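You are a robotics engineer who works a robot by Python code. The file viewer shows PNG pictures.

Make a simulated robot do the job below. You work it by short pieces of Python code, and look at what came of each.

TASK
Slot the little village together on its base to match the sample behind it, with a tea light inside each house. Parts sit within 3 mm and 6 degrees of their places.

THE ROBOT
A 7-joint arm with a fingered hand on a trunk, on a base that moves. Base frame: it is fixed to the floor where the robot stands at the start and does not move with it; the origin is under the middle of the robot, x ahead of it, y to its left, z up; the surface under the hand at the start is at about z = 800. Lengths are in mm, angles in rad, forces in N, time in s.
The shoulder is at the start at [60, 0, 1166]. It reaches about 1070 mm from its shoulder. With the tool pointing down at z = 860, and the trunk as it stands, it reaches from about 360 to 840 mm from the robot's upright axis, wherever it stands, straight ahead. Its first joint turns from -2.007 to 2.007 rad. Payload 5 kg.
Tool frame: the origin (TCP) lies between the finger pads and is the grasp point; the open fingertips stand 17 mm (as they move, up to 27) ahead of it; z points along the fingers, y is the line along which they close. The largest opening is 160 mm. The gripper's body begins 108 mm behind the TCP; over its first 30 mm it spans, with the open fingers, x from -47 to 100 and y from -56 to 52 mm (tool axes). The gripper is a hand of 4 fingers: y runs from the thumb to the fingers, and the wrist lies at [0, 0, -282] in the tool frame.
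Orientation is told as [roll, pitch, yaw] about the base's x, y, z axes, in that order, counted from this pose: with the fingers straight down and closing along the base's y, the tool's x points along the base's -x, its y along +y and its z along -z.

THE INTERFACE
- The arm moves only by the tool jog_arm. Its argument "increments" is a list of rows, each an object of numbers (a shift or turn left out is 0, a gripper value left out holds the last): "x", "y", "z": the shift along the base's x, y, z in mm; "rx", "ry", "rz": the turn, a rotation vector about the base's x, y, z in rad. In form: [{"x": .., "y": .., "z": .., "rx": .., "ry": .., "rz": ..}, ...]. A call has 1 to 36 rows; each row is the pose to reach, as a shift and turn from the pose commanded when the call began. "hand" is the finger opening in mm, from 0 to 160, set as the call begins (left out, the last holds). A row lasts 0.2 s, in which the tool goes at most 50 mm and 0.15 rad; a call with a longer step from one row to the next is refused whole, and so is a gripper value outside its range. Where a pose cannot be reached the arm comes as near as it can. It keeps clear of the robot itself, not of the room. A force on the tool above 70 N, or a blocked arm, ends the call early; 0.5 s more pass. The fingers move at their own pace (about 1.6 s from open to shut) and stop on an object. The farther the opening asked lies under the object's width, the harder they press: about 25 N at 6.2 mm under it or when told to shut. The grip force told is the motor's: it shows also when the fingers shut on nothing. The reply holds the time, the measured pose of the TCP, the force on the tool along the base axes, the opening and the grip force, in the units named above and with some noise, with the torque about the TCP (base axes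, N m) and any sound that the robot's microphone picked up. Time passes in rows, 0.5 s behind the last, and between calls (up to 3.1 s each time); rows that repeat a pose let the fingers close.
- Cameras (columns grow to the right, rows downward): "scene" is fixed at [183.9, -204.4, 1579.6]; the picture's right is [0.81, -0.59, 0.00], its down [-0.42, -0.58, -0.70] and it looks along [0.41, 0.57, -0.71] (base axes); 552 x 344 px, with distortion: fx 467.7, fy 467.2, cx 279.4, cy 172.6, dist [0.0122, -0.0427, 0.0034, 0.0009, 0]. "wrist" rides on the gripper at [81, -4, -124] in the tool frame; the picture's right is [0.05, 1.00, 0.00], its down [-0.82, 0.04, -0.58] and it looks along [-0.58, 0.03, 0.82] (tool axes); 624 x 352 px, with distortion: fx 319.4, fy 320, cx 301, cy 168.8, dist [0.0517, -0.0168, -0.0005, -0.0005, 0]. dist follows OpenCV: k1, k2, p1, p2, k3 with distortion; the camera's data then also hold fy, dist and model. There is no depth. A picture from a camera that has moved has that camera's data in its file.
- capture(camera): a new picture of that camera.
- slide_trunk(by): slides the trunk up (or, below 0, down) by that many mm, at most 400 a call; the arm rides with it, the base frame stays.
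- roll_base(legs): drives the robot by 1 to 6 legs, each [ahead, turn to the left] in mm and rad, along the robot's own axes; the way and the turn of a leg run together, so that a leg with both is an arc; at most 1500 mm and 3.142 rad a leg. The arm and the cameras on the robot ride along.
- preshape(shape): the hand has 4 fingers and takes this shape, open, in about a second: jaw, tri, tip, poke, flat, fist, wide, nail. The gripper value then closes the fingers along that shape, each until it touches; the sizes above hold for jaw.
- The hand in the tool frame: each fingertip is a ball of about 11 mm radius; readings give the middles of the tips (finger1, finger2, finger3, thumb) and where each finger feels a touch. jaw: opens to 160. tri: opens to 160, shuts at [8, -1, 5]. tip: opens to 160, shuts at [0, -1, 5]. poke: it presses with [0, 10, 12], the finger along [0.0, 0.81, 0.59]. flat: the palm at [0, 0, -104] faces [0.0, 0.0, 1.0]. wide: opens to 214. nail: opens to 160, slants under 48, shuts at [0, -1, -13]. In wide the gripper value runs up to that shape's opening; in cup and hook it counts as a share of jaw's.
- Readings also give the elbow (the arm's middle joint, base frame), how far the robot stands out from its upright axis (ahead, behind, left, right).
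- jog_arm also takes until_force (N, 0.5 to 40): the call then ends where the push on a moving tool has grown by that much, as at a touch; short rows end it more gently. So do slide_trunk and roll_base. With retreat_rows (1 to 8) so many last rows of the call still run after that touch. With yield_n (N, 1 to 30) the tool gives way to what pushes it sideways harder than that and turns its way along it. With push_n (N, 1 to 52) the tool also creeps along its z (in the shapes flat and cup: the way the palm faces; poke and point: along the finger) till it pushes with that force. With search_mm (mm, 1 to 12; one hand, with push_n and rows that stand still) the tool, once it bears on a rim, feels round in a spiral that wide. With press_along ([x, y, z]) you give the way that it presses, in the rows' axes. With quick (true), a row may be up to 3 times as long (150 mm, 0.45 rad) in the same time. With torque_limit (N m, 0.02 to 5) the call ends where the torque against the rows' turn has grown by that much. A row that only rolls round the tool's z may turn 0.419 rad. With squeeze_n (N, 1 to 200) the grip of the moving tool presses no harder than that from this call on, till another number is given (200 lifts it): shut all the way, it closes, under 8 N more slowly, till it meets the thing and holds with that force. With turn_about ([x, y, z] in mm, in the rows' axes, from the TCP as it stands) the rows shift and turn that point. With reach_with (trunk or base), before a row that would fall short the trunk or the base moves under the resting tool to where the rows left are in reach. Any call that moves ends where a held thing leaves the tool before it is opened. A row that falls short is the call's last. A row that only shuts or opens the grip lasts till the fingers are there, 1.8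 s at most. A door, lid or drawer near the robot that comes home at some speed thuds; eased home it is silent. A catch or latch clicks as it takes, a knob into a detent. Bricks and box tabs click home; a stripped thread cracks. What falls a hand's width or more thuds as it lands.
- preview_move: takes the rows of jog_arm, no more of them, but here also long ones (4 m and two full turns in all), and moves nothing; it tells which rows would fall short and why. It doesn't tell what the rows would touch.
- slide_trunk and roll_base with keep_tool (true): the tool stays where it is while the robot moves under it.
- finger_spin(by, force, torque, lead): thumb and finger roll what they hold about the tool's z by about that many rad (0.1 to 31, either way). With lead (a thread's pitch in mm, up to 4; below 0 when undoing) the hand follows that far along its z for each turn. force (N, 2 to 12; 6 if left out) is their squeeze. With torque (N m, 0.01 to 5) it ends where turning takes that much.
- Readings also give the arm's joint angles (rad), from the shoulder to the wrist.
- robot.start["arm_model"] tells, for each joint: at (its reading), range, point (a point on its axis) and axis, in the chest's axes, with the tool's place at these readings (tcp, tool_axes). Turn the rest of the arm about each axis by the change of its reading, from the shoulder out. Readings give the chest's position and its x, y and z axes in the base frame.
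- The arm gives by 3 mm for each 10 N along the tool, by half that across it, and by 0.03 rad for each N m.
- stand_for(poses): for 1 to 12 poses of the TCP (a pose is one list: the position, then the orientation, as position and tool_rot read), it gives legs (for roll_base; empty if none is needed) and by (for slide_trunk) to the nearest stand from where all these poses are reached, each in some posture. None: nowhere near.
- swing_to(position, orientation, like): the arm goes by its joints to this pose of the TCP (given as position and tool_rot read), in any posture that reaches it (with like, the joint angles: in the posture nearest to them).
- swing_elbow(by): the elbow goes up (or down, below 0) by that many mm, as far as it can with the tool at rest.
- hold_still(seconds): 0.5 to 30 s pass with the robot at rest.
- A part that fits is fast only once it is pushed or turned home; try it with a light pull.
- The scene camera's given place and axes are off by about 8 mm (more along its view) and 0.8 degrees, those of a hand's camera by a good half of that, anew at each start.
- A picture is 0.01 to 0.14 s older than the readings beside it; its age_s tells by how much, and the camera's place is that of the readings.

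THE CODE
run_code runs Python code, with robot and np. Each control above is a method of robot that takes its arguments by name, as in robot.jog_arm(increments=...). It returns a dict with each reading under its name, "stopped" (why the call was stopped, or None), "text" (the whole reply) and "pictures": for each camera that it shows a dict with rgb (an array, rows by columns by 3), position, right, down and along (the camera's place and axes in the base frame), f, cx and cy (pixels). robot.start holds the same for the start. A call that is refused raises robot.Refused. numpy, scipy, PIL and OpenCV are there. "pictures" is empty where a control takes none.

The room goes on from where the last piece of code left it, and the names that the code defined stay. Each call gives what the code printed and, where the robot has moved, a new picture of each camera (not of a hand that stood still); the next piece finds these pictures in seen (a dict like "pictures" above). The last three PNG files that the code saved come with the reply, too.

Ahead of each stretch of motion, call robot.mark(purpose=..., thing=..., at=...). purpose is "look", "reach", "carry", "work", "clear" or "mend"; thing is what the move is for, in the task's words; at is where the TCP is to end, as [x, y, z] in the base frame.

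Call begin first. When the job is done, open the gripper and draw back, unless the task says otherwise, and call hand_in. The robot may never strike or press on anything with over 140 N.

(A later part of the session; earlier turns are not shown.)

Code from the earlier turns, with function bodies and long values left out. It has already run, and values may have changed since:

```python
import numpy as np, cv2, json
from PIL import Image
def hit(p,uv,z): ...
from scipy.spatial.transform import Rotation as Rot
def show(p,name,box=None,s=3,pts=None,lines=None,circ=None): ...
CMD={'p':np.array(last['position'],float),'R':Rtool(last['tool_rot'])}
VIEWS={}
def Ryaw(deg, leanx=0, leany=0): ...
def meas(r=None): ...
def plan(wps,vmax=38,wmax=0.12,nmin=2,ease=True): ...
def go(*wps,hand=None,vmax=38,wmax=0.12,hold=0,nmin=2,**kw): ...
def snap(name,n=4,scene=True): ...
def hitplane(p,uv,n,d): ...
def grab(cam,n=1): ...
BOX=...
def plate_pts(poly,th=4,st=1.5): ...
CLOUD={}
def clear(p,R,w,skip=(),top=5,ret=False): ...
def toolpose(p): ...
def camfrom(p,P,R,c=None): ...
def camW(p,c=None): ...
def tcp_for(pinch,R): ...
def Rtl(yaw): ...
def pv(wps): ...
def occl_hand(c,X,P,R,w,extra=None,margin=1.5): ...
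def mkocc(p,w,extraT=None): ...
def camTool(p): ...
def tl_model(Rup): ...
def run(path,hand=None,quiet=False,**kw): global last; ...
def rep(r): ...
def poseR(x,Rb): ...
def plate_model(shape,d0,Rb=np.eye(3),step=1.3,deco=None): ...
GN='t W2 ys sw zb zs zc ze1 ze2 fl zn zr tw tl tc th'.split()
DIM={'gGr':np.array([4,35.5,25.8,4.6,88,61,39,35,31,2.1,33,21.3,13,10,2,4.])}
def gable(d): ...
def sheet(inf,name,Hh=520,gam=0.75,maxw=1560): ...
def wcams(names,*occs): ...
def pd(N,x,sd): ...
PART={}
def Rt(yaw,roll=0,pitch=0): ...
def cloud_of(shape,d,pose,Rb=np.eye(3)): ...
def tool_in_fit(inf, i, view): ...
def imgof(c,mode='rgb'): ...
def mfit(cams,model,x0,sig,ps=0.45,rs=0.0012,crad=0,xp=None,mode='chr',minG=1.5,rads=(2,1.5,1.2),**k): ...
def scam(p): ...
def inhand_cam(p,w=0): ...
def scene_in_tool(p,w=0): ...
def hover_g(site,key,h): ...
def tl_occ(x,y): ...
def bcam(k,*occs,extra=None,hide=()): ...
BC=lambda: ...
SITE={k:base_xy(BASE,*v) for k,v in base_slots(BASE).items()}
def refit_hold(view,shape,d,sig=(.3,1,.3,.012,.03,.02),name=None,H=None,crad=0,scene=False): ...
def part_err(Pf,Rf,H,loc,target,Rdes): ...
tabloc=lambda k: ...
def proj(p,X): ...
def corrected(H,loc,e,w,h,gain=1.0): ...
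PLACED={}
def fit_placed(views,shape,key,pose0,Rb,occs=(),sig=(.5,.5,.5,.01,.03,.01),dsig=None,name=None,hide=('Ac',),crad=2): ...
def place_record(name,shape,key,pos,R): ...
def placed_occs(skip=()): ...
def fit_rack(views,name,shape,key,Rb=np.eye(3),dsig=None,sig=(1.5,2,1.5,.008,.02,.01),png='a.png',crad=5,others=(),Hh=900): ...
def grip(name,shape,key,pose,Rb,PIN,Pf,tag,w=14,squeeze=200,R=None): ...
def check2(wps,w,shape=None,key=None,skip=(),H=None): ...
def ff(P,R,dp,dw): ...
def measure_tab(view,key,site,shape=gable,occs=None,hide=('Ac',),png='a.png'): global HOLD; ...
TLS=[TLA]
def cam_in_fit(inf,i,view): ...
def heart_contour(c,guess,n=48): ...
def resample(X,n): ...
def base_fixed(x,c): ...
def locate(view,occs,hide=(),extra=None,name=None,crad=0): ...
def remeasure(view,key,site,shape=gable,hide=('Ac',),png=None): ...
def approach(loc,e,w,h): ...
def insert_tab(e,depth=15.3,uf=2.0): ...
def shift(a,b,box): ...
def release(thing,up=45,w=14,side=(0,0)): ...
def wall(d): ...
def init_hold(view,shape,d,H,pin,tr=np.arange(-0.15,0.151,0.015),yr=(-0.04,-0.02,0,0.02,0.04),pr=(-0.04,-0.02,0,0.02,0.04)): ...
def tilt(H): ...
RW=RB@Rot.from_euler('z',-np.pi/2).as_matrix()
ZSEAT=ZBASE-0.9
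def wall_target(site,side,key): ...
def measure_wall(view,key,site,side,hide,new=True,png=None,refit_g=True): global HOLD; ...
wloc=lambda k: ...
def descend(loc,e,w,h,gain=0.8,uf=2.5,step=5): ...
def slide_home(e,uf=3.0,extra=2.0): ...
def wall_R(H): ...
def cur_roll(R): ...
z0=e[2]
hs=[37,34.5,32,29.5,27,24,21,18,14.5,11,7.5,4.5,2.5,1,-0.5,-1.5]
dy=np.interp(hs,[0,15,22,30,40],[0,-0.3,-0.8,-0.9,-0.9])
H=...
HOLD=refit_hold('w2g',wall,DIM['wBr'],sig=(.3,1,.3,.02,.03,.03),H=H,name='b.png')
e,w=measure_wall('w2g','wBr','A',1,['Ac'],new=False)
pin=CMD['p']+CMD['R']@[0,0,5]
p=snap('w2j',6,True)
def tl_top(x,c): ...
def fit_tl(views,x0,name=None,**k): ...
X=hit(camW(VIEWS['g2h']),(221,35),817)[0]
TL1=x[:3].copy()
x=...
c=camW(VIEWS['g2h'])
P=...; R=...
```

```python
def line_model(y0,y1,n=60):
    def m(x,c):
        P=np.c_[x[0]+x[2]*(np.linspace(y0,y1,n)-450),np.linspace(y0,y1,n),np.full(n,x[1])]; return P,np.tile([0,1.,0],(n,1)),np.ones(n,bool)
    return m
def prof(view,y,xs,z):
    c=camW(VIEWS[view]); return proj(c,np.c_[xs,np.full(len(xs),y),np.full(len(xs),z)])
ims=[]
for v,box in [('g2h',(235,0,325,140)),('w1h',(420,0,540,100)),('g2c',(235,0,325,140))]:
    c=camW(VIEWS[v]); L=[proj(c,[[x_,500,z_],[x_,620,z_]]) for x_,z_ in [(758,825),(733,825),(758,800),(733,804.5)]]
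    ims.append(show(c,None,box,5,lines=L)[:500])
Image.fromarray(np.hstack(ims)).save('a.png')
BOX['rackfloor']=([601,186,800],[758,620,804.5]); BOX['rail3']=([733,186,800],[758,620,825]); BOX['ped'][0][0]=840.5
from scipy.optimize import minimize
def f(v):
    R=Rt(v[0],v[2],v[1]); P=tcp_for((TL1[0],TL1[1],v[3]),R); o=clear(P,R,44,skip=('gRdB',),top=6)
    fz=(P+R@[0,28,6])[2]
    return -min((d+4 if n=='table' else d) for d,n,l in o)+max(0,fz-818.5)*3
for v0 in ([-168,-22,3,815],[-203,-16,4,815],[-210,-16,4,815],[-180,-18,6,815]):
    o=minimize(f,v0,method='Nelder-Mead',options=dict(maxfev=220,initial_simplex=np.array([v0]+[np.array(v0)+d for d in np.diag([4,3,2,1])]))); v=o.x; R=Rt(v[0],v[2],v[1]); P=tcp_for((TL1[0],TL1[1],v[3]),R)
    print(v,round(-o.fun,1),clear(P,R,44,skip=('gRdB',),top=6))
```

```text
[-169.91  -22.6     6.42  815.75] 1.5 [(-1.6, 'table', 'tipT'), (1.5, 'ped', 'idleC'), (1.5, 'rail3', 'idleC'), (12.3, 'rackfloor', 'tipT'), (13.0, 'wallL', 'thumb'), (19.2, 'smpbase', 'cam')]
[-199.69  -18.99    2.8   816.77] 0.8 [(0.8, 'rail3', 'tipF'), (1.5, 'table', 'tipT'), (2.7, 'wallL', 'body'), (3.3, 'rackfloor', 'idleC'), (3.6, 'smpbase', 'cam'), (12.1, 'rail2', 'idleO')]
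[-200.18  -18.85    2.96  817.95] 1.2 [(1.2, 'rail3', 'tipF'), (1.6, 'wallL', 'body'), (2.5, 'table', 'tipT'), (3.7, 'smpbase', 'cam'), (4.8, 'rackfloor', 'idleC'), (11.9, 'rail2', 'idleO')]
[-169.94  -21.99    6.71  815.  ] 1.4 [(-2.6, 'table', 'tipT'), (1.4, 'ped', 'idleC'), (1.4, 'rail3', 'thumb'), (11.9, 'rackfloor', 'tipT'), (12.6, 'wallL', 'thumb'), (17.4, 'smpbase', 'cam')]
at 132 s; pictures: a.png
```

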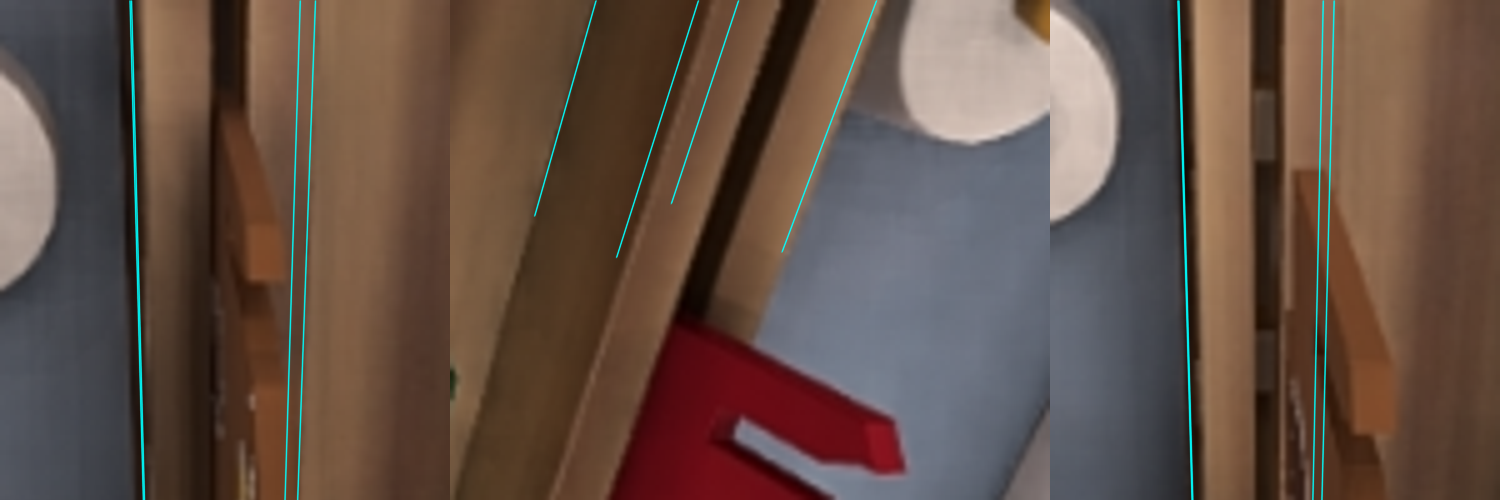

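```python
BOX['rail3']=([734,186,800],[757.3,620,827]); BOX['rail2']=([668,186,800],[691,620,827]); BOX['rail1']=([602,186,800],[625.5,620,827])
DIM['gRd'][4]=87.0
CLOUD['B2']=plate_pts(gable(DIM['gRd']),4)+SITE['B2']+[0,0,86.3]
for yaw in range(-190,-125,10):
    R=Rt(yaw,4,-22); print(yaw,clear(tcp_for(SITE['Bc']+[0,0,15],R),R,44,skip=('base',),top=3))
CLOUD.pop('B2')
R=Rt(-270,6); PIN=PART['gRdB'][:3]-[0,0,16]
print(clear(tcp_for(PIN,R),R,14,skip=('gRdB',)))
robot.mark(purpose='reach',thing='red gable wall',at=tcp_for(PIN,R).tolist())
wps=[((560,500,970),Rt(-200,0)),((690,455,960),Rt(-260,5)),(tcp_for(PIN+[0,0,55],R),R),(tcp_for(PIN+[0,0,39],R),R)]
check2(wps,14); pv(wps+[(tcp_for(PIN,R),R)])
r=go(*wps,hand=14); print(r['elbow'])
p=snap('g3h',6,False)
x,Pf,Rf=fit_rack(['g3h','w1h','w1c'],'gRdB',gable,'gRd',sig=(1.5,2,1,.004,.01,.005),Hh=600); print(CMD['p']-Pf,1e3*Rot.from_matrix(Rf@CMD['R'].T).as_rotvec())
```

```text
-190 [(-4.4, 'Aw-', 'thumb'), (-2.6, 'A1', 'thumb'), (9.3, 'frame', 'tipT')]
-180 [(-8.5, 'A1', 'thumb'), (-1.7, 'Aw-', 'thumb'), (9.3, 'frame', 'tipT')]
-170 [(-2.6, 'A1', 'thumb'), (3.1, 'Aw-', 'thumb'), (9.3, 'frame', 'tipT')]
-160 [(6.4, 'B2', 'tipF'), (8.8, 'A1', 'thumb'), (9.3, 'frame', 'tipT')]
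-150 [(-0.6, 'B2', 'fing'), (9.3, 'frame', 'tipT'), (21.3, 'A1', 'thumb')]
-140 [(-8.6, 'B2', 'fing'), (9.3, 'frame', 'tipT'), (21.3, 'table', 'tipT')]
-130 [(-10.7, 'B2', 'fing'), (9.3, 'frame', 'tipT'), (18.0, 'wRdN', 'idleC')]
[(15.0, 'gGrM', 'idleS'), (20.6, 'ped', 'thumb'), (23.9, 'tree1', 'idleS'), (27.5, 'tree2', 'idleC'), (27.7, 'smpbase', 'thumb')]
clear: [('wallL', (9.1, 'thumb', [491, 550, 958])), ('gRdB', (15.5, 'tipT', [745, 452, 934])), ('A2', (21.8, 'tipF', [496, 545, 960])), ('A1', (25.8, 'tipF', [491, 550, 958])), ('smpbase', (32.9, 'thumb', [745, 452, 934]))]
every row is in reach
fingertips at the last pose, as now bent (base frame): [[625.0, 423.0, 920.0], [729.0, 452.0, 891.0], [621.0, 483.0, 924.0], [760.0, 452.0, 890.0]]
t 135.6 pos [743.1, 452.1, 934.9] F [-0.6, -0.4, 0.6] T [0.01, 0.01, 0.02] w 12.3 g 0.0 | err [-1.5  0.2  1.1] [ 6. -2. -8.] q [-0.68  1.04 -0.56  1.06  0.1   1.52  2.86]
[408.5, 370.4, 1336.6]
gRdB [744.77 450.22 905.81] rot [ -4. -10.   6.] sd [0.31 0.32 0.33] 782 0.28 nuis [[-0.8, 1.7, 0.5], [0.8, -0.8, -0.0], [0.1, -0.9, -0.5]]
[1.07 0.6  0.38] [ 2.69 -1.4  -8.59]
at 136 s; pictures: scene, wrist, a.png
```

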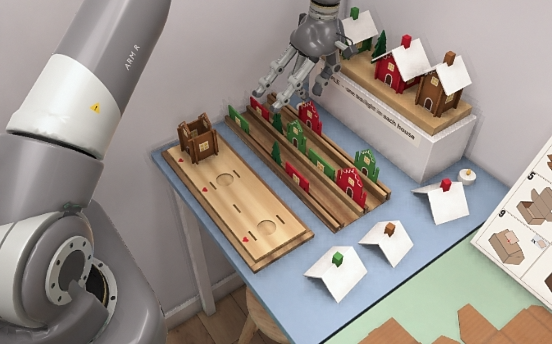

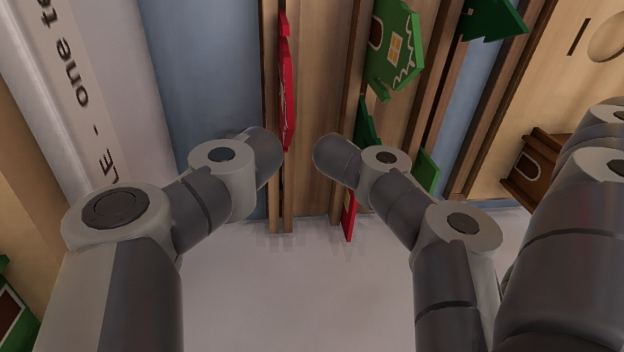

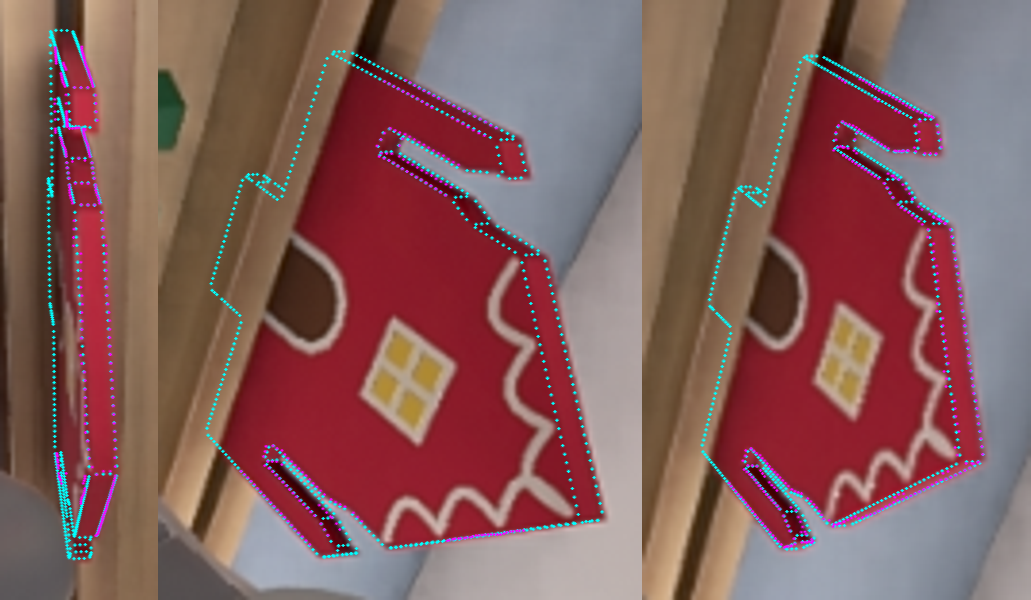

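```python
HOLD=grip('gRdB',gable,'gRd',x[:6],np.eye(3),x[:3]+[0,0,-16],Pf,'g3',w=12,squeeze=200)
robot.mark(purpose='carry',thing='red gable wall',at=[519,427,897])
P=CMD['p'].copy()
r=go((P+[0,0,35],None),(P+[-3,0,112],None),vmax=25)
p=snap('g3c',6,True); d=DIM['gRd']
H=init_hold('g3c',gable,d,HOLD,np.array([0,0,-16.]),tr=np.arange(-0.06,0.061,0.01),yr=(-.02,0,.02),pr=(-.02,0,.02))
HOLD=refit_hold('g3c',gable,d,sig=(.4,1,.4,.012,.03,.03),H=H); print(HOLD['p'],tilt(HOLD))
cs=[inhand_cam(p),scene_in_tool(p)]
x,sd,inf=mfit(cs,plate_model(gable,d,HOLD['R']),np.r_[HOLD['p'],0,0,0,d],np.r_[.3,.3,.3,.01,.01,.01,0,.3,.2,0,1.5,0,.3,.3,.3,0,.3,.3,0,0,0,0],crad=2)
pd(GN,x,sd); sheet(inf,'a.png',900)
```

```text
pinch point in tool [-0.27  0.38  5.74] 313 0.31
t 138.2 pos [745.2, 450.8, 896.4] F [-1.0, 0.1, -0.5] T [-0.02, 0.04, -0.02] w 0.2 g 25.0 | err [-1.2 -0.   1.3] [ 6. -2. -6.] q [-0.67  1.09 -0.55  1.06  0.15  1.44  2.87]
   > mean force: [-0.1, 0.03, 0.12]
   > touch: [-, [0.0, 3.3, 4.8], -, [-0.9, -0.6, 3.7]]
[[30.6, 110.4, -3.0], [-0.6, 10.1, 6.3], [-30.7, 113.0, -5.4], [-0.2, -11.0, 3.0]]
t 140.1 pos [743.6, 451.4, 1007.7] F [-1.0, 0.0, -0.3] T [-0.02, 0.01, -0.01] w 0.2 g 24.5 | err [0.2 0.6 0.6] [ 6. -3. -6.] q [-0.69  0.96 -0.59  1.02  0.02  1.66  2.82]
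   > touch: [-, [0.4, 2.5, 4.4], -, [-0.3, -0.9, 4.0]]
init 0.613 [0.5 2. ] [-0.01  0.    0.  ]
hold: dp [-0.62 -0.08 -0.79] drot [ 2.1  4.4 -8.9] sd [0.16 0.07 0.22] [2.5 0.9 1.4] 364 0.26
[ -1.79   2.47 -11.48] [ 6.55 -0.38 -0.25]
[ -1.83   2.47 -11.58] [ 2.  1. -1.] [0.18 0.06 0.23] W2=42.11(0.14) ys=33.38(0.09) zb=87.77(0.52) zc=46.74(0.29) ze1=42.84(0.24) ze2=38.19(0.24) zn=40.61(0.28) zr=29.32(0.19)
at 140 s; pictures: scene, wrist, a.png
```

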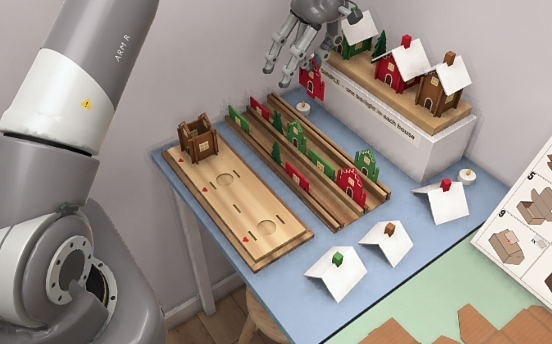

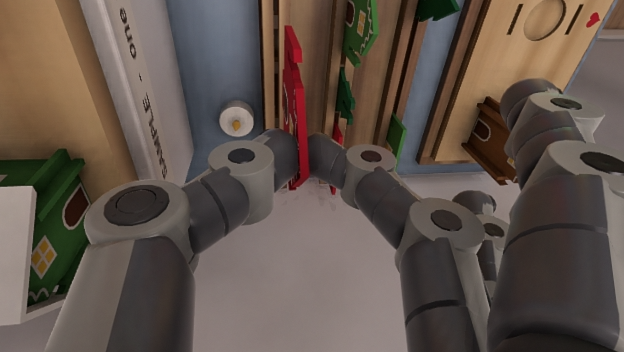

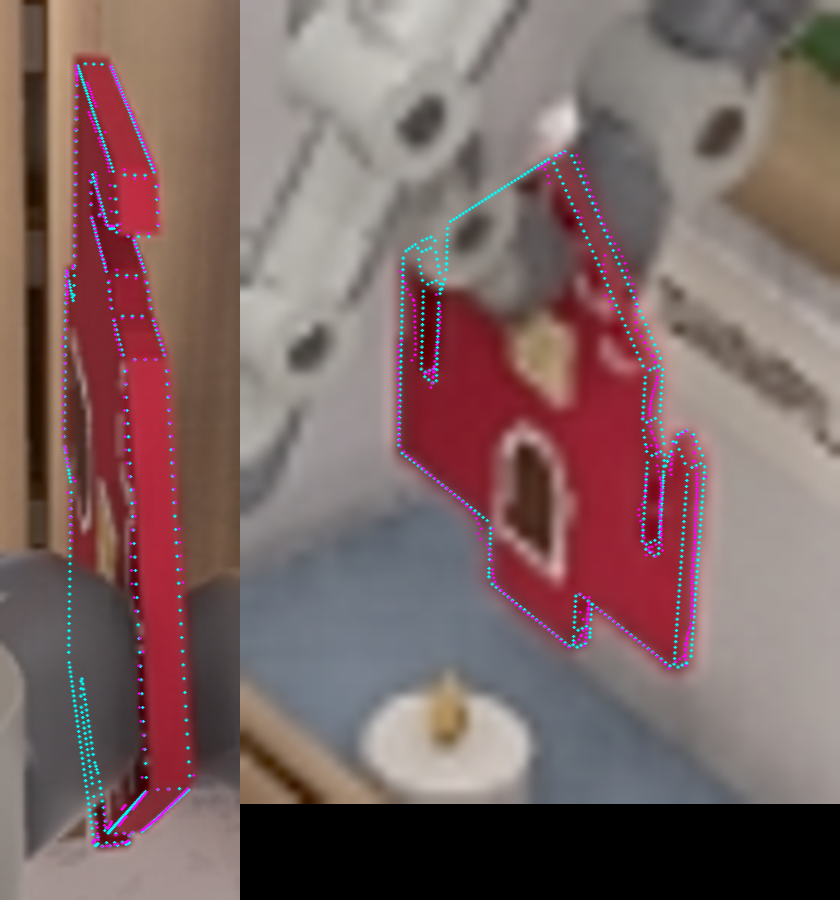

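```python
def plate_edges(poly,t,ns):
    a=poly; b=np.roll(poly,-1,0); d=b-a; L=np.linalg.norm(d,axis=1)+1e-9; u=d/L[:,None]; n=np.c_[u[:,1],-u[:,0]]
    ei=np.repeat(np.arange(len(a)),ns); fr=np.concatenate([(np.arange(k)+0.5)/k for k in ns]); tr=np.minimum(0.5,0.2*L[ei])
    q=a[ei]+u[ei]*(tr+(L[ei]-2*tr)*fr)[:,None]; N=len(q); z=np.zeros(N)
    P=[np.c_[z+s*t/2,q] for s in(-1,1)]; Tn=[np.c_[z,u[ei]]]*2; O=[np.c_[z+s,n[ei]] for s in(-1,1)]
    nv=n+np.roll(n,1,0); nv/=np.linalg.norm(nv,axis=1,keepdims=True)+1e-9; z=np.zeros(len(a))
    for s in np.linspace(-0.22,0.22,9): P.append(np.c_[z+s*t,a]); Tn.append(np.c_[z+1,z,z]); O.append(np.c_[z,nv])
    return np.vstack(P),np.vstack(Tn),np.vstack(O)
for mode in ('log','chr'):
    cs=[inhand_cam(p),scene_in_tool(p)]
    x,sd,inf=mfit(cs,plate_model(gable,d,HOLD['R']),np.r_[HOLD['p'],-0.008,0,0,d+np.eye(16)[1]*0.3],np.r_[.5,.3,.5,.015,.01,.01,0,.4,.3,0,1.5,0,.4,.4,.4,0,.4,.4,0,0,0,0],mode=mode,rads=(3.5,2.5,1.5,1.2))
    pd(GN,x,sd); print(inf['mad'])
    if mode=='log': sheet(inf,'a.png',1100); xl=x.copy()
```

```text
[ -1.69   2.87 -11.45] [-1. -5.  2.] [0.24 0.05 0.34] W2=42.51(0.12) ys=33.46(0.11) zb=87.72(0.46) zc=47.30(0.26) ze1=42.69(0.20) ze2=37.65(0.22) zn=40.82(0.27) zr=29.06(0.18)
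0.23146746800925527
[ -1.54   2.47 -11.88] [1. 0. 1.] [0.25 0.06 0.33] W2=42.73(0.13) ys=33.37(0.11) zb=87.02(0.46) zc=47.54(0.28) ze1=43.52(0.22) ze2=37.87(0.19) zn=39.97(0.27) zr=29.13(0.16)
0.314321777148616
at 140 s; pictures: a.png
```

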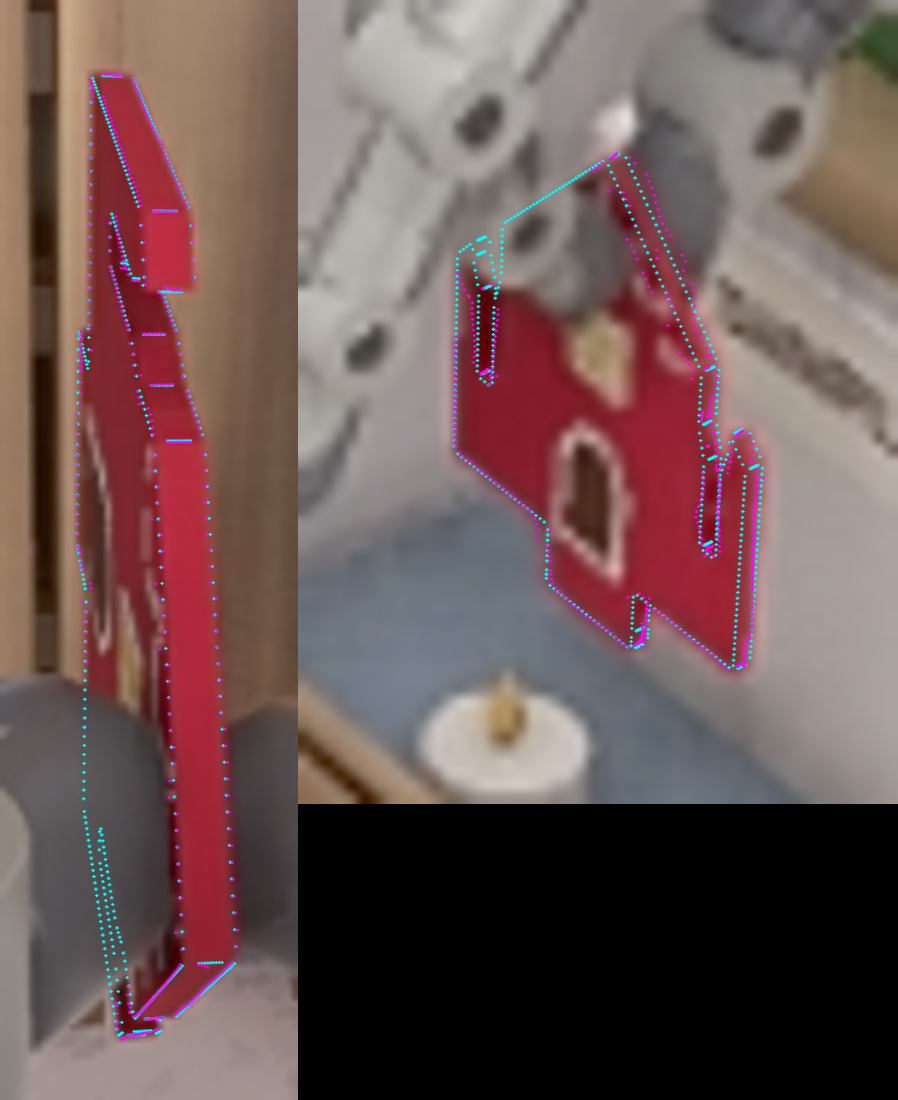

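```python
_imgof=imgof
def imgof(c,mode='rgb'):
    if mode=='y':
        if 'img_y' not in c: c['img_y']=(c['rgbf']@np.array([.299,.587,.114]))[...,None].astype(np.float32)
        return c['img_y']
    return _imgof(c,mode)
cs=[inhand_cam(p),scene_in_tool(p)]
x,sd,inf=mfit(cs,plate_model(gable,d,HOLD['R']),xl,np.r_[.5,.3,.5,.015,.01,.01,0,.3,.2,0,1,0,.4,.4,.4,0,.4,.4,0,0,0,0],mode='y',rads=(2,1.5,1.2),minG=2); pd(GN,x,sd); print(inf['mad'])
DIM['gRd']=np.array([4,42.45,33.45,4.7,87.5,66.5,46.9,42.6,37.9,2,40.6,29.15,13.05,13.6,.01,4])
HOLD={'p':x[:3].copy(),'R':poseR(x,HOLD['R'])}
def refit_hold(view,shape,d,sig=(.3,1,.3,.012,.03,.02),name=None,H=None,crad=0):
    H=H or HOLD; cs=[inhand_cam(VIEWS[view])]; md=plate_model(shape,d,H['R']); x0=np.r_[H['p'],0,0,0,d]; sg=np.r_[sig,np.zeros(len(d))]
    x,sd,inf=mfit(cs,md,x0,sg,crad=crad,rads=(3,2),mode='log')
    x,sd,inf=mfit(cs,md,x,sg,xp=x0,rads=(1.5,1.2),mode='y',minG=2)
    print('hold: dp',x[:3]-H['p'],'drot',np.round(1e3*x[3:6],1),inf['n'],round(inf['mad'],2))
    if name: sheet(inf,name,900)
    return {'p':x[:3].copy(),'R':poseR(x,H['R'])}
P,R=ff(*hover_g('B2','gRd',7),(1,0,0),(4,-1,-6))
wps=[((640,445,1010),R),((545,428,975),R),(P+[0,0,22],R),(P,R)]
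check2(wps,0,gable,'gRd'); pv(wps)
r=go(*wps,vmax=30)
e,w=measure_tab('g3d','gRd','B2')
```

```text
[ -1.68   2.92 -11.38] [ 1. -6.  1.] [0.22 0.05 0.32] W2=42.59(0.11) ys=33.42(0.10) zb=88.49(0.43) zc=47.58(0.26) ze1=42.56(0.20) ze2=37.11(0.21) zn=40.92(0.30) zr=28.99(0.18)
0.16649115331560127
clear: [('part:base', (7.3, [522, 425, 919])), ('part:frame', (17.1, [522, 425, 919])), ('part:gGrM', (23.2, [677, 448, 1010])), ('part:table', (29.1, [522, 425, 919])), ('part:A2', (33.6, [524, 425, 949]))]
every row is in reach
fingertips at the last pose, as now bent (base frame): [[425.0, 395.0, 927.0], [510.0, 425.0, 915.0], [427.0, 455.0, 926.0], [531.0, 425.0, 915.0]]
t 142.7 pos [521.6, 425.5, 919.9] F [0.9, -0.1, -0.5] T [0.0, 0.01, -0.01] w 0.2 g 24.8 | err [-0.2  0.4  1.3] [ 3. -2. -6.] q [-1.24  0.74 -0.9   1.94  0.47  1.14  2.75]
   > touch: [-, [-0.3, 2.6, 4.9], -, [-0.6, -1.2, 4.4]]
hold: dp [-0.19  0.02 -0.15] drot [-5.  -2.1 -0.9] 425 0.17
base fit 157 0.08 [0.29 0.49 0.14]
error of the mating point [ 0.52 -0.93  7.88] rot mrad [-7.5 -2.   0.3] | cmd-tool [ 0.67  0.39 -0.72]
at 143 s; pictures: scene, wrist, a.png
```

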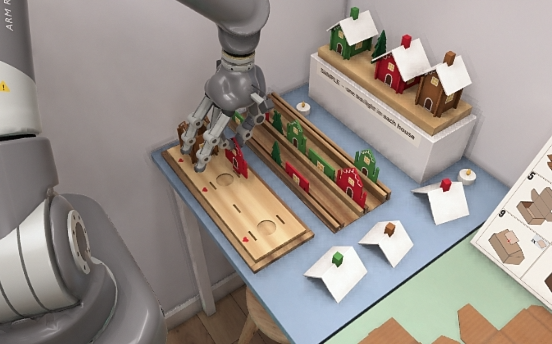

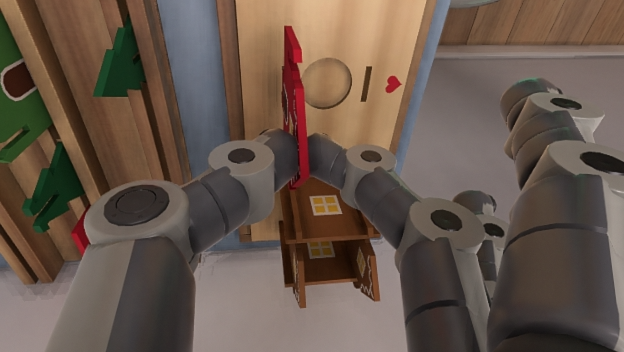

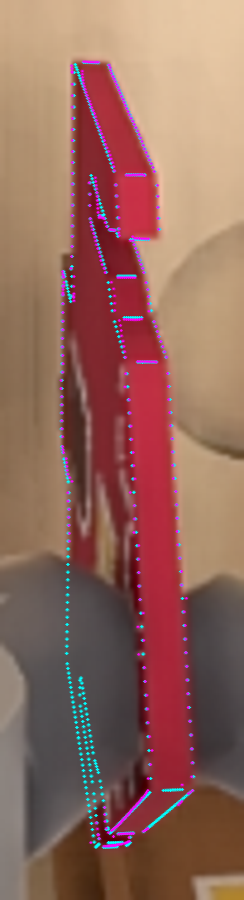

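```python
def soft(e): return np.r_[np.sign(e[:2])*np.maximum(np.abs(e[:2])-0.25,np.abs(e[:2])*0.5),e[2]]
def tab_finish(tag,key,site,e,w,shape=gable,hide=('Ac',),depth=16):
    r=approach(tabloc(key),soft(e),w*[0.5,0.5,0.7]*(np.abs(w)>0.006),1.6)
    e,w=measure_tab(tag+'e',key,site,shape,hide=hide,png=None)
    if abs(e[0])>1.0 or abs(e[1])>1.3: return None,e,w
    d=insert_tab(soft(e),depth=depth,uf=1.8); e,w=measure_tab(tag+'f',key,site,shape,hide=hide,png=None)
    return d,e,w
d_,e,w=tab_finish('g3','gRd','B2',e,w)
```

```text
t 144.0 pos [521.2, 425.0, 912.8] F [-0.3, 0.8, 0.8] T [-0.02, 0.02, 0.01] w 0.2 g 24.9 | err [-0.3 -0.5  0.4] [-1. -2. -5.] q [-1.24  0.76 -0.89  1.94  0.48  1.13  2.75]
   > touch: [-, [-0.4, 2.5, 4.9], -, [-0.1, -1.2, 3.9]]
hold: dp [-0.1  -0.01 -0.02] drot [-1.6 -0.8 -1.4] 432 0.2
base fit 157 0.08 [ 0.14 -0.47 -0.26]
error of the mating point [-0.12  0.39  0.89] rot mrad [-8.  -2.4 -0.6] | cmd-tool [ 1.1  -0.55  0.  ]
t 146.8 pos [520.2, 425.7, 898.3] F [-0.4, 0.9, 0.3] T [0.01, -0.02, -0.02] w 0.2 g 24.8 | err [-1.4  0.4  0. ] [-1.  2. -5.] q [-1.22  0.78 -0.87  1.94  0.52  1.1   2.74]
   > touch: [-, [0.1, 2.6, 5.1], -, [0.5, -0.8, 4.5]]
   > stopped in row 11: the force on the tool changed by as much as was asked; the commanded pose now lies on the row's line, as far along as the tool got
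tab depth 13.16
hold: dp [ 0.07 -0.01  0.04] drot [ 2.   0.2 -0.9] 418 0.18
base fit 160 0.09 [-0.12  0.11  0.51]
error of the mating point [  0.22   0.16 -14.39] rot mrad [-6.2 -2.5 -2. ] | cmd-tool [ 0.83 -0.4   1.18]
at 147 s; pictures: scene, wrist
```

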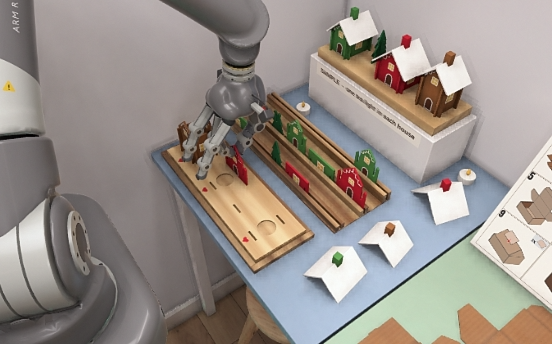

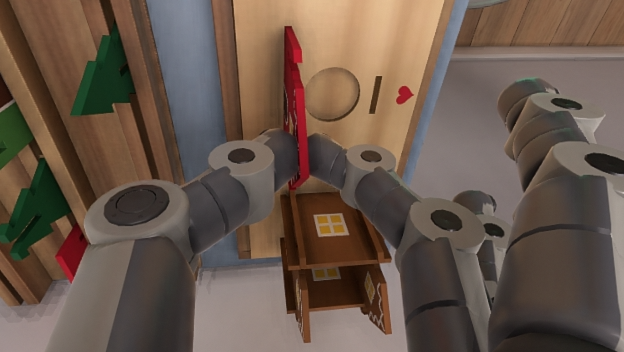

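```python
import inspect
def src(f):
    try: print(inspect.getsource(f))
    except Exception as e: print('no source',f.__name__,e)
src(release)
import linecache
print(release.__code__.co_filename)
print({k:(np.round(v,2) if isinstance(v,(np.ndarray,list,tuple)) else v) for k,v in DIM.items()})
print(PART)
print(PLACED)
print(BOX)
print(list(CLOUD.keys()))
print(list(VIEWS.keys()))
print(CMD)
```

```text
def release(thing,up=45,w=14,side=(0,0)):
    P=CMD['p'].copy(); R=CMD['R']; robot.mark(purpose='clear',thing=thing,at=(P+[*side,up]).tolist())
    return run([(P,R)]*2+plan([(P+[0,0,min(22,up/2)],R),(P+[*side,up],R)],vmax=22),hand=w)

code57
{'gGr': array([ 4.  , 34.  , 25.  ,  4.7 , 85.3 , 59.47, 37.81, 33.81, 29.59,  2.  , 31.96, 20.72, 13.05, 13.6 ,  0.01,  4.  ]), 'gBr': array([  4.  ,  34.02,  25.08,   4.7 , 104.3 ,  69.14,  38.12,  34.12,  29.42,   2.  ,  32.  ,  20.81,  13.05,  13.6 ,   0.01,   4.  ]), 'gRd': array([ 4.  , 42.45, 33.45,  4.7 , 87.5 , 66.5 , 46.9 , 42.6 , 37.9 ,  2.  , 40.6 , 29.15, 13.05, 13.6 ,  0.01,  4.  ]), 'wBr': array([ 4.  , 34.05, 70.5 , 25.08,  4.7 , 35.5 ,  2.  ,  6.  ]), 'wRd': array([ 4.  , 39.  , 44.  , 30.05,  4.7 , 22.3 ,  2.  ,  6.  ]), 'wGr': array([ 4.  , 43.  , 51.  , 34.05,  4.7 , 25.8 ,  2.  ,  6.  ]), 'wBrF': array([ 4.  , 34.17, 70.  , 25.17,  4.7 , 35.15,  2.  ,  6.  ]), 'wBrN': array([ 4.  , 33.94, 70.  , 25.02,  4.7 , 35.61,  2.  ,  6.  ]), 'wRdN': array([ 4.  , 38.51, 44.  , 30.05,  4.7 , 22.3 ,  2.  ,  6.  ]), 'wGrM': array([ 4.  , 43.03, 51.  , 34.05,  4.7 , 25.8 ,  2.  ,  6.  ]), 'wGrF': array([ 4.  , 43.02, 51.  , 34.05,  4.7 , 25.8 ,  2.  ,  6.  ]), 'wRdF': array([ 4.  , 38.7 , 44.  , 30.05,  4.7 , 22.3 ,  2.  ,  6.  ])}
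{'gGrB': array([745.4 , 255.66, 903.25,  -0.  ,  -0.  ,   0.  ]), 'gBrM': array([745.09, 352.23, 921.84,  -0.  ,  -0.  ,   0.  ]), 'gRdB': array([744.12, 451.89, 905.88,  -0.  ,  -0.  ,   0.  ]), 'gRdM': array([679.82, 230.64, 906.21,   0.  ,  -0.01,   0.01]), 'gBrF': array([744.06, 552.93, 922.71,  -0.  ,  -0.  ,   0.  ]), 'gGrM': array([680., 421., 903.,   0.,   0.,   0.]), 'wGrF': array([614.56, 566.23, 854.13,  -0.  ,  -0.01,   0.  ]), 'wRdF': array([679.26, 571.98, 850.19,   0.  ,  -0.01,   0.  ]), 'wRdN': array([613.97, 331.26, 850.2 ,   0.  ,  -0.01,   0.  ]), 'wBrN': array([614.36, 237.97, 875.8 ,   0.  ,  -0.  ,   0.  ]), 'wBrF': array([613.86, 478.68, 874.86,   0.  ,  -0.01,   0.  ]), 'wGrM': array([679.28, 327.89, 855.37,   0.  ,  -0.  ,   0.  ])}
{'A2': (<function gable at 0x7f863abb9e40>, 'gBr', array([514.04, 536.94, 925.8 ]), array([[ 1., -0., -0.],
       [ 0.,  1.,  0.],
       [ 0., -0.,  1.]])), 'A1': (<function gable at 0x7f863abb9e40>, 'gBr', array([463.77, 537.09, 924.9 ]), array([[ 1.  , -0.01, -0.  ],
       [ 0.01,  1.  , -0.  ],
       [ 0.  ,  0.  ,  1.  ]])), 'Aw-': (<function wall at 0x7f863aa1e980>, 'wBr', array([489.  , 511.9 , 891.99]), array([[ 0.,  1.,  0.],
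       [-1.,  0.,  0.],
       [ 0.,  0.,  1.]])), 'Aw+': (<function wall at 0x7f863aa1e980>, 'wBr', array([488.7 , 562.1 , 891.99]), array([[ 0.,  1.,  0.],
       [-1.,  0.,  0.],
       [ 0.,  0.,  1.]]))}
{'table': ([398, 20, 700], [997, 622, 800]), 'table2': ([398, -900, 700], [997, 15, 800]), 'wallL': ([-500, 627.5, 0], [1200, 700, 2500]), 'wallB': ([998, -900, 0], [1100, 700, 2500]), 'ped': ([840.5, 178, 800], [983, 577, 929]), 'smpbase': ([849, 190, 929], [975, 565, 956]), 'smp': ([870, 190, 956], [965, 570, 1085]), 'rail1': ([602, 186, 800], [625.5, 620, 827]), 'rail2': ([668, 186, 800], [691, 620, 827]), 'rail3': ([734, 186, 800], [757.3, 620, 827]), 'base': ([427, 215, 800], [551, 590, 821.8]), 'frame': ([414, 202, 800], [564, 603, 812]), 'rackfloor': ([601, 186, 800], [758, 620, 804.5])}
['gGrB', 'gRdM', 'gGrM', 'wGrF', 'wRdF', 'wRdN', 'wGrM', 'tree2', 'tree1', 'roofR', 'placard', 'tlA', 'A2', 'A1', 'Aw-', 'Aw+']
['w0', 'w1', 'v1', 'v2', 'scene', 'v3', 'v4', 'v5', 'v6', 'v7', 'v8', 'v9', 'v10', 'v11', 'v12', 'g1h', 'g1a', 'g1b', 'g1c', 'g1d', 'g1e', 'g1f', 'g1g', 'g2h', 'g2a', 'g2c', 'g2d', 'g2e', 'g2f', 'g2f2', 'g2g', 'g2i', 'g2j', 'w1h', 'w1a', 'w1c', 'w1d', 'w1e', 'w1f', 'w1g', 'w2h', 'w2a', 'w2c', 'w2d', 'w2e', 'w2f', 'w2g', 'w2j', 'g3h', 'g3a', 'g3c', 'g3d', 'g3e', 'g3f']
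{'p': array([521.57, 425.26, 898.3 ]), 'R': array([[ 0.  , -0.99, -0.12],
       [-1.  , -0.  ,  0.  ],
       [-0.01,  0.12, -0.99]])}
at 147 s; pictures: none, as the robot has not moved
```

```python
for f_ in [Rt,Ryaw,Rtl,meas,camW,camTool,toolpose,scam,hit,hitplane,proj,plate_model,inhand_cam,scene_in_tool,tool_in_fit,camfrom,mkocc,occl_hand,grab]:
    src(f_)
print(TL1, SITE, HOLD)
p=grab('scene',2); show(p,'a.png',None,2.5)
```

```text
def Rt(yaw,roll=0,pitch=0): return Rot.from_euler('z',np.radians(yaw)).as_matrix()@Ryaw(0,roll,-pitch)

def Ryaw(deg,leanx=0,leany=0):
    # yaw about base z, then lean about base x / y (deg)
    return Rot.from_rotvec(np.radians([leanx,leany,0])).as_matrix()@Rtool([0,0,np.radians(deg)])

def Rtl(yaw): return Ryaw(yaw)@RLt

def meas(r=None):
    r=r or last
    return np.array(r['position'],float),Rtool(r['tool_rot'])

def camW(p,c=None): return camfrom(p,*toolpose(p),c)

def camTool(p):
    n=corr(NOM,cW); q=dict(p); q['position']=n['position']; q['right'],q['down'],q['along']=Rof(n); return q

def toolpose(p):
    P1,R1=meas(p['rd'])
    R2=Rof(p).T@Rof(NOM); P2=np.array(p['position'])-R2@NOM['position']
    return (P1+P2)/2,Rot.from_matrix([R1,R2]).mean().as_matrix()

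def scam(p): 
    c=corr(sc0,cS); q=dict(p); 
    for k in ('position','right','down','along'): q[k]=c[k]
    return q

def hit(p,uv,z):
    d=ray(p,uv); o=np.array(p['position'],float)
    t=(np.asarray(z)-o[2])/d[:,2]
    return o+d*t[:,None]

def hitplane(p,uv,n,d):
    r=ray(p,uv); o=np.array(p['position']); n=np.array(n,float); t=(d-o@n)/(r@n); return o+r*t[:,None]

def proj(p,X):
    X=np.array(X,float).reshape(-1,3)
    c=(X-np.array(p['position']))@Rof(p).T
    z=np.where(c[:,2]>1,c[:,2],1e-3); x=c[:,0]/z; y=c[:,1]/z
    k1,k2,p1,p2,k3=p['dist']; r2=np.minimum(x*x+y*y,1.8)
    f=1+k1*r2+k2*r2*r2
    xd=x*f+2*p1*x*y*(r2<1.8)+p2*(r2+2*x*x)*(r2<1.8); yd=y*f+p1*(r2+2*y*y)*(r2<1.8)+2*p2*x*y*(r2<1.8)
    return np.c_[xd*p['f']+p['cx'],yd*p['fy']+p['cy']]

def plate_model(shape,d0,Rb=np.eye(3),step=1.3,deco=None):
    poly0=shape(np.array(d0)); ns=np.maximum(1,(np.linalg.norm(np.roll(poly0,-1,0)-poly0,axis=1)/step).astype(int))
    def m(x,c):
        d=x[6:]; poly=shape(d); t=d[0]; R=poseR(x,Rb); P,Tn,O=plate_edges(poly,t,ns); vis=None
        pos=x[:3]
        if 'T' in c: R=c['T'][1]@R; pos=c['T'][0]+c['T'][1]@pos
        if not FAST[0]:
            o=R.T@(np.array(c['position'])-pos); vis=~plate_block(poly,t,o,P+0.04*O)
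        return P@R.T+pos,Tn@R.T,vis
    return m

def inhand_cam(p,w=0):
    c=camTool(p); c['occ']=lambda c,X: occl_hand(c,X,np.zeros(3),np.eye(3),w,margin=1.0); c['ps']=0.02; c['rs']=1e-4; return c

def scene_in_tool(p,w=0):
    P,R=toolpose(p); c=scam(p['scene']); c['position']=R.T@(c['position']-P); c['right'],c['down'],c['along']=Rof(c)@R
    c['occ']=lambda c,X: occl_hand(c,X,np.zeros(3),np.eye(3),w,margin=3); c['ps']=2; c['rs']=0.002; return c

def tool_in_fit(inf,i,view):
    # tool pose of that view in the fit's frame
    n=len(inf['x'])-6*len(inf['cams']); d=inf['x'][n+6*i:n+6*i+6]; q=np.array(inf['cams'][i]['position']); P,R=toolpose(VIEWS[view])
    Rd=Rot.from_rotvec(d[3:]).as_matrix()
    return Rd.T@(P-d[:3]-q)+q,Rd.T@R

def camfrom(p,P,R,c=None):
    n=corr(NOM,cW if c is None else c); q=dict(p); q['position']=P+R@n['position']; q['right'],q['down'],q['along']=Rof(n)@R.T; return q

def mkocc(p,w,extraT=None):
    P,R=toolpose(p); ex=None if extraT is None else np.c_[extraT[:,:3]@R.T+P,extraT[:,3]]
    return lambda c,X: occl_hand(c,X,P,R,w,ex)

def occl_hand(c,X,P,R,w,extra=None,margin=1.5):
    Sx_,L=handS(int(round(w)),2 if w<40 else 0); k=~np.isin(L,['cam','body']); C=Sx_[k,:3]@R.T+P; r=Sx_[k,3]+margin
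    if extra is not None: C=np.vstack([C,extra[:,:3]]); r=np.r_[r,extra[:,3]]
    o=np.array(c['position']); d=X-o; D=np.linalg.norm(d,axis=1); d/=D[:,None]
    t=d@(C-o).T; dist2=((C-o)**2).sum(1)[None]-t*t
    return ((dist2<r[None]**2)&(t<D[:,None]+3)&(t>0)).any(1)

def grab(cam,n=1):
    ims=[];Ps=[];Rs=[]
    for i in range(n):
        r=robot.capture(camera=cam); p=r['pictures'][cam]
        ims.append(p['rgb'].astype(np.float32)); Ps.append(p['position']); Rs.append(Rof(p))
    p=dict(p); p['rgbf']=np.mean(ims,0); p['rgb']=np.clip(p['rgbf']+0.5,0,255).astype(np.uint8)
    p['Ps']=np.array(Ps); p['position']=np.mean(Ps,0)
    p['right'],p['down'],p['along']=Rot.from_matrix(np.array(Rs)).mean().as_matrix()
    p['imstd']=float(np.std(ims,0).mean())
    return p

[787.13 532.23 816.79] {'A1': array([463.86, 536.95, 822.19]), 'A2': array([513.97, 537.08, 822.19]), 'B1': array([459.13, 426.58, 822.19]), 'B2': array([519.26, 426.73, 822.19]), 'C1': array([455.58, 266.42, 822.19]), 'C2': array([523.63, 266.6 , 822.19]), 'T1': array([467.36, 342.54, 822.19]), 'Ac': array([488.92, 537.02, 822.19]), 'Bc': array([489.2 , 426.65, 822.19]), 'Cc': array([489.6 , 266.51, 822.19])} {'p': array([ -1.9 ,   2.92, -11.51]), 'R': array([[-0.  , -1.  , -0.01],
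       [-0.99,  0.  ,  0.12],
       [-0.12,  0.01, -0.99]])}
at 147 s; pictures: a.png
```

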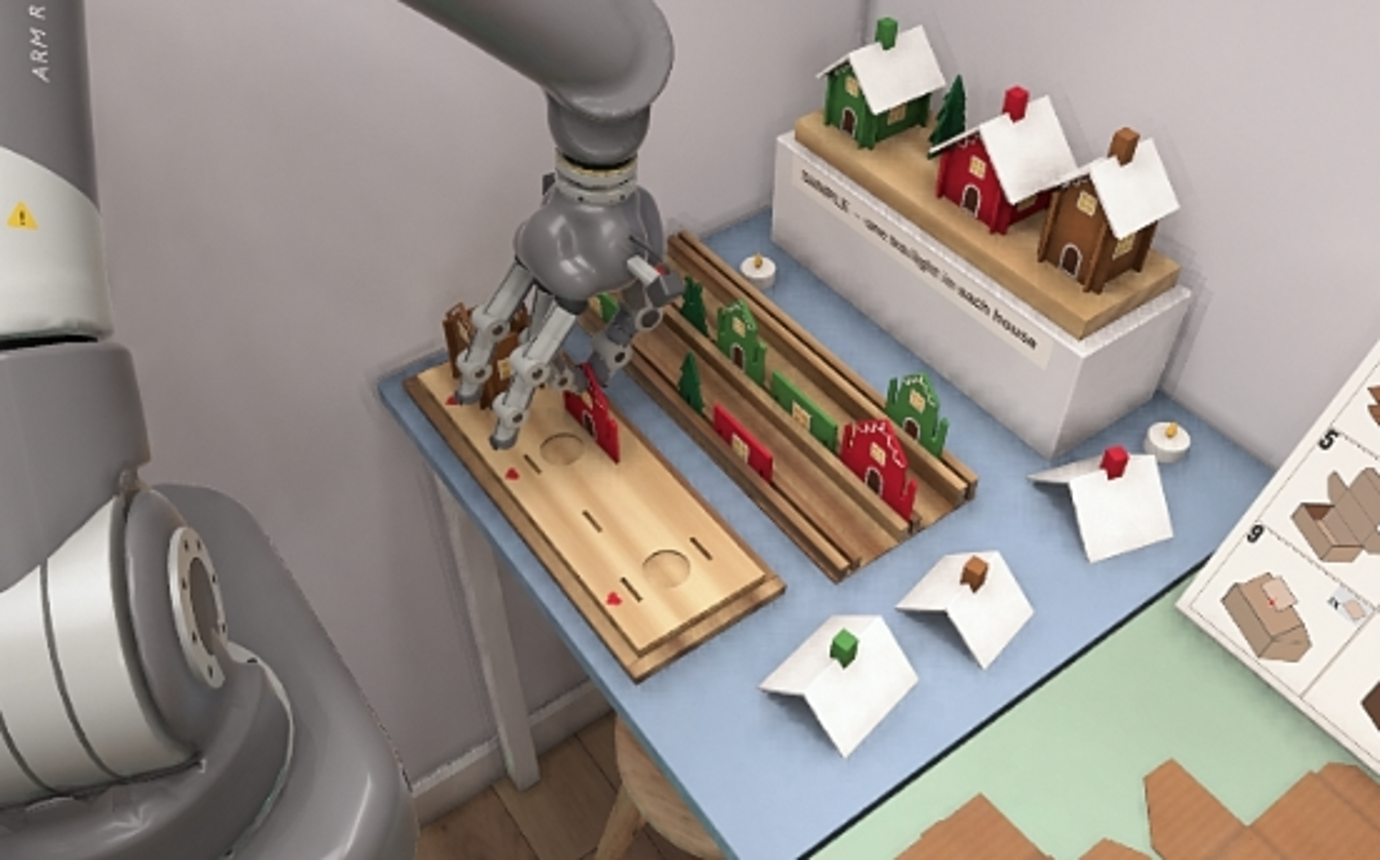

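```python
ims=[show(VIEWS[k],None,None,1.25) for k in ['g3h','g3f','v8','w1h']]
Image.fromarray(np.vstack([np.hstack(ims[:2]),np.hstack(ims[2:])])).save('a.png')
ims=[show(VIEWS[k],None,None,1.25) for k in ['v1','v2','v3','v7']]
Image.fromarray(np.vstack([np.hstack(ims[:2]),np.hstack(ims[2:])])).save('b.png')
show(VIEWS['scene'] if 'rgb' in VIEWS['scene'] else p,'c.png',(130,0,500,300),4)
```

```text
at 147 s; pictures: a.png, b.png, c.png
```

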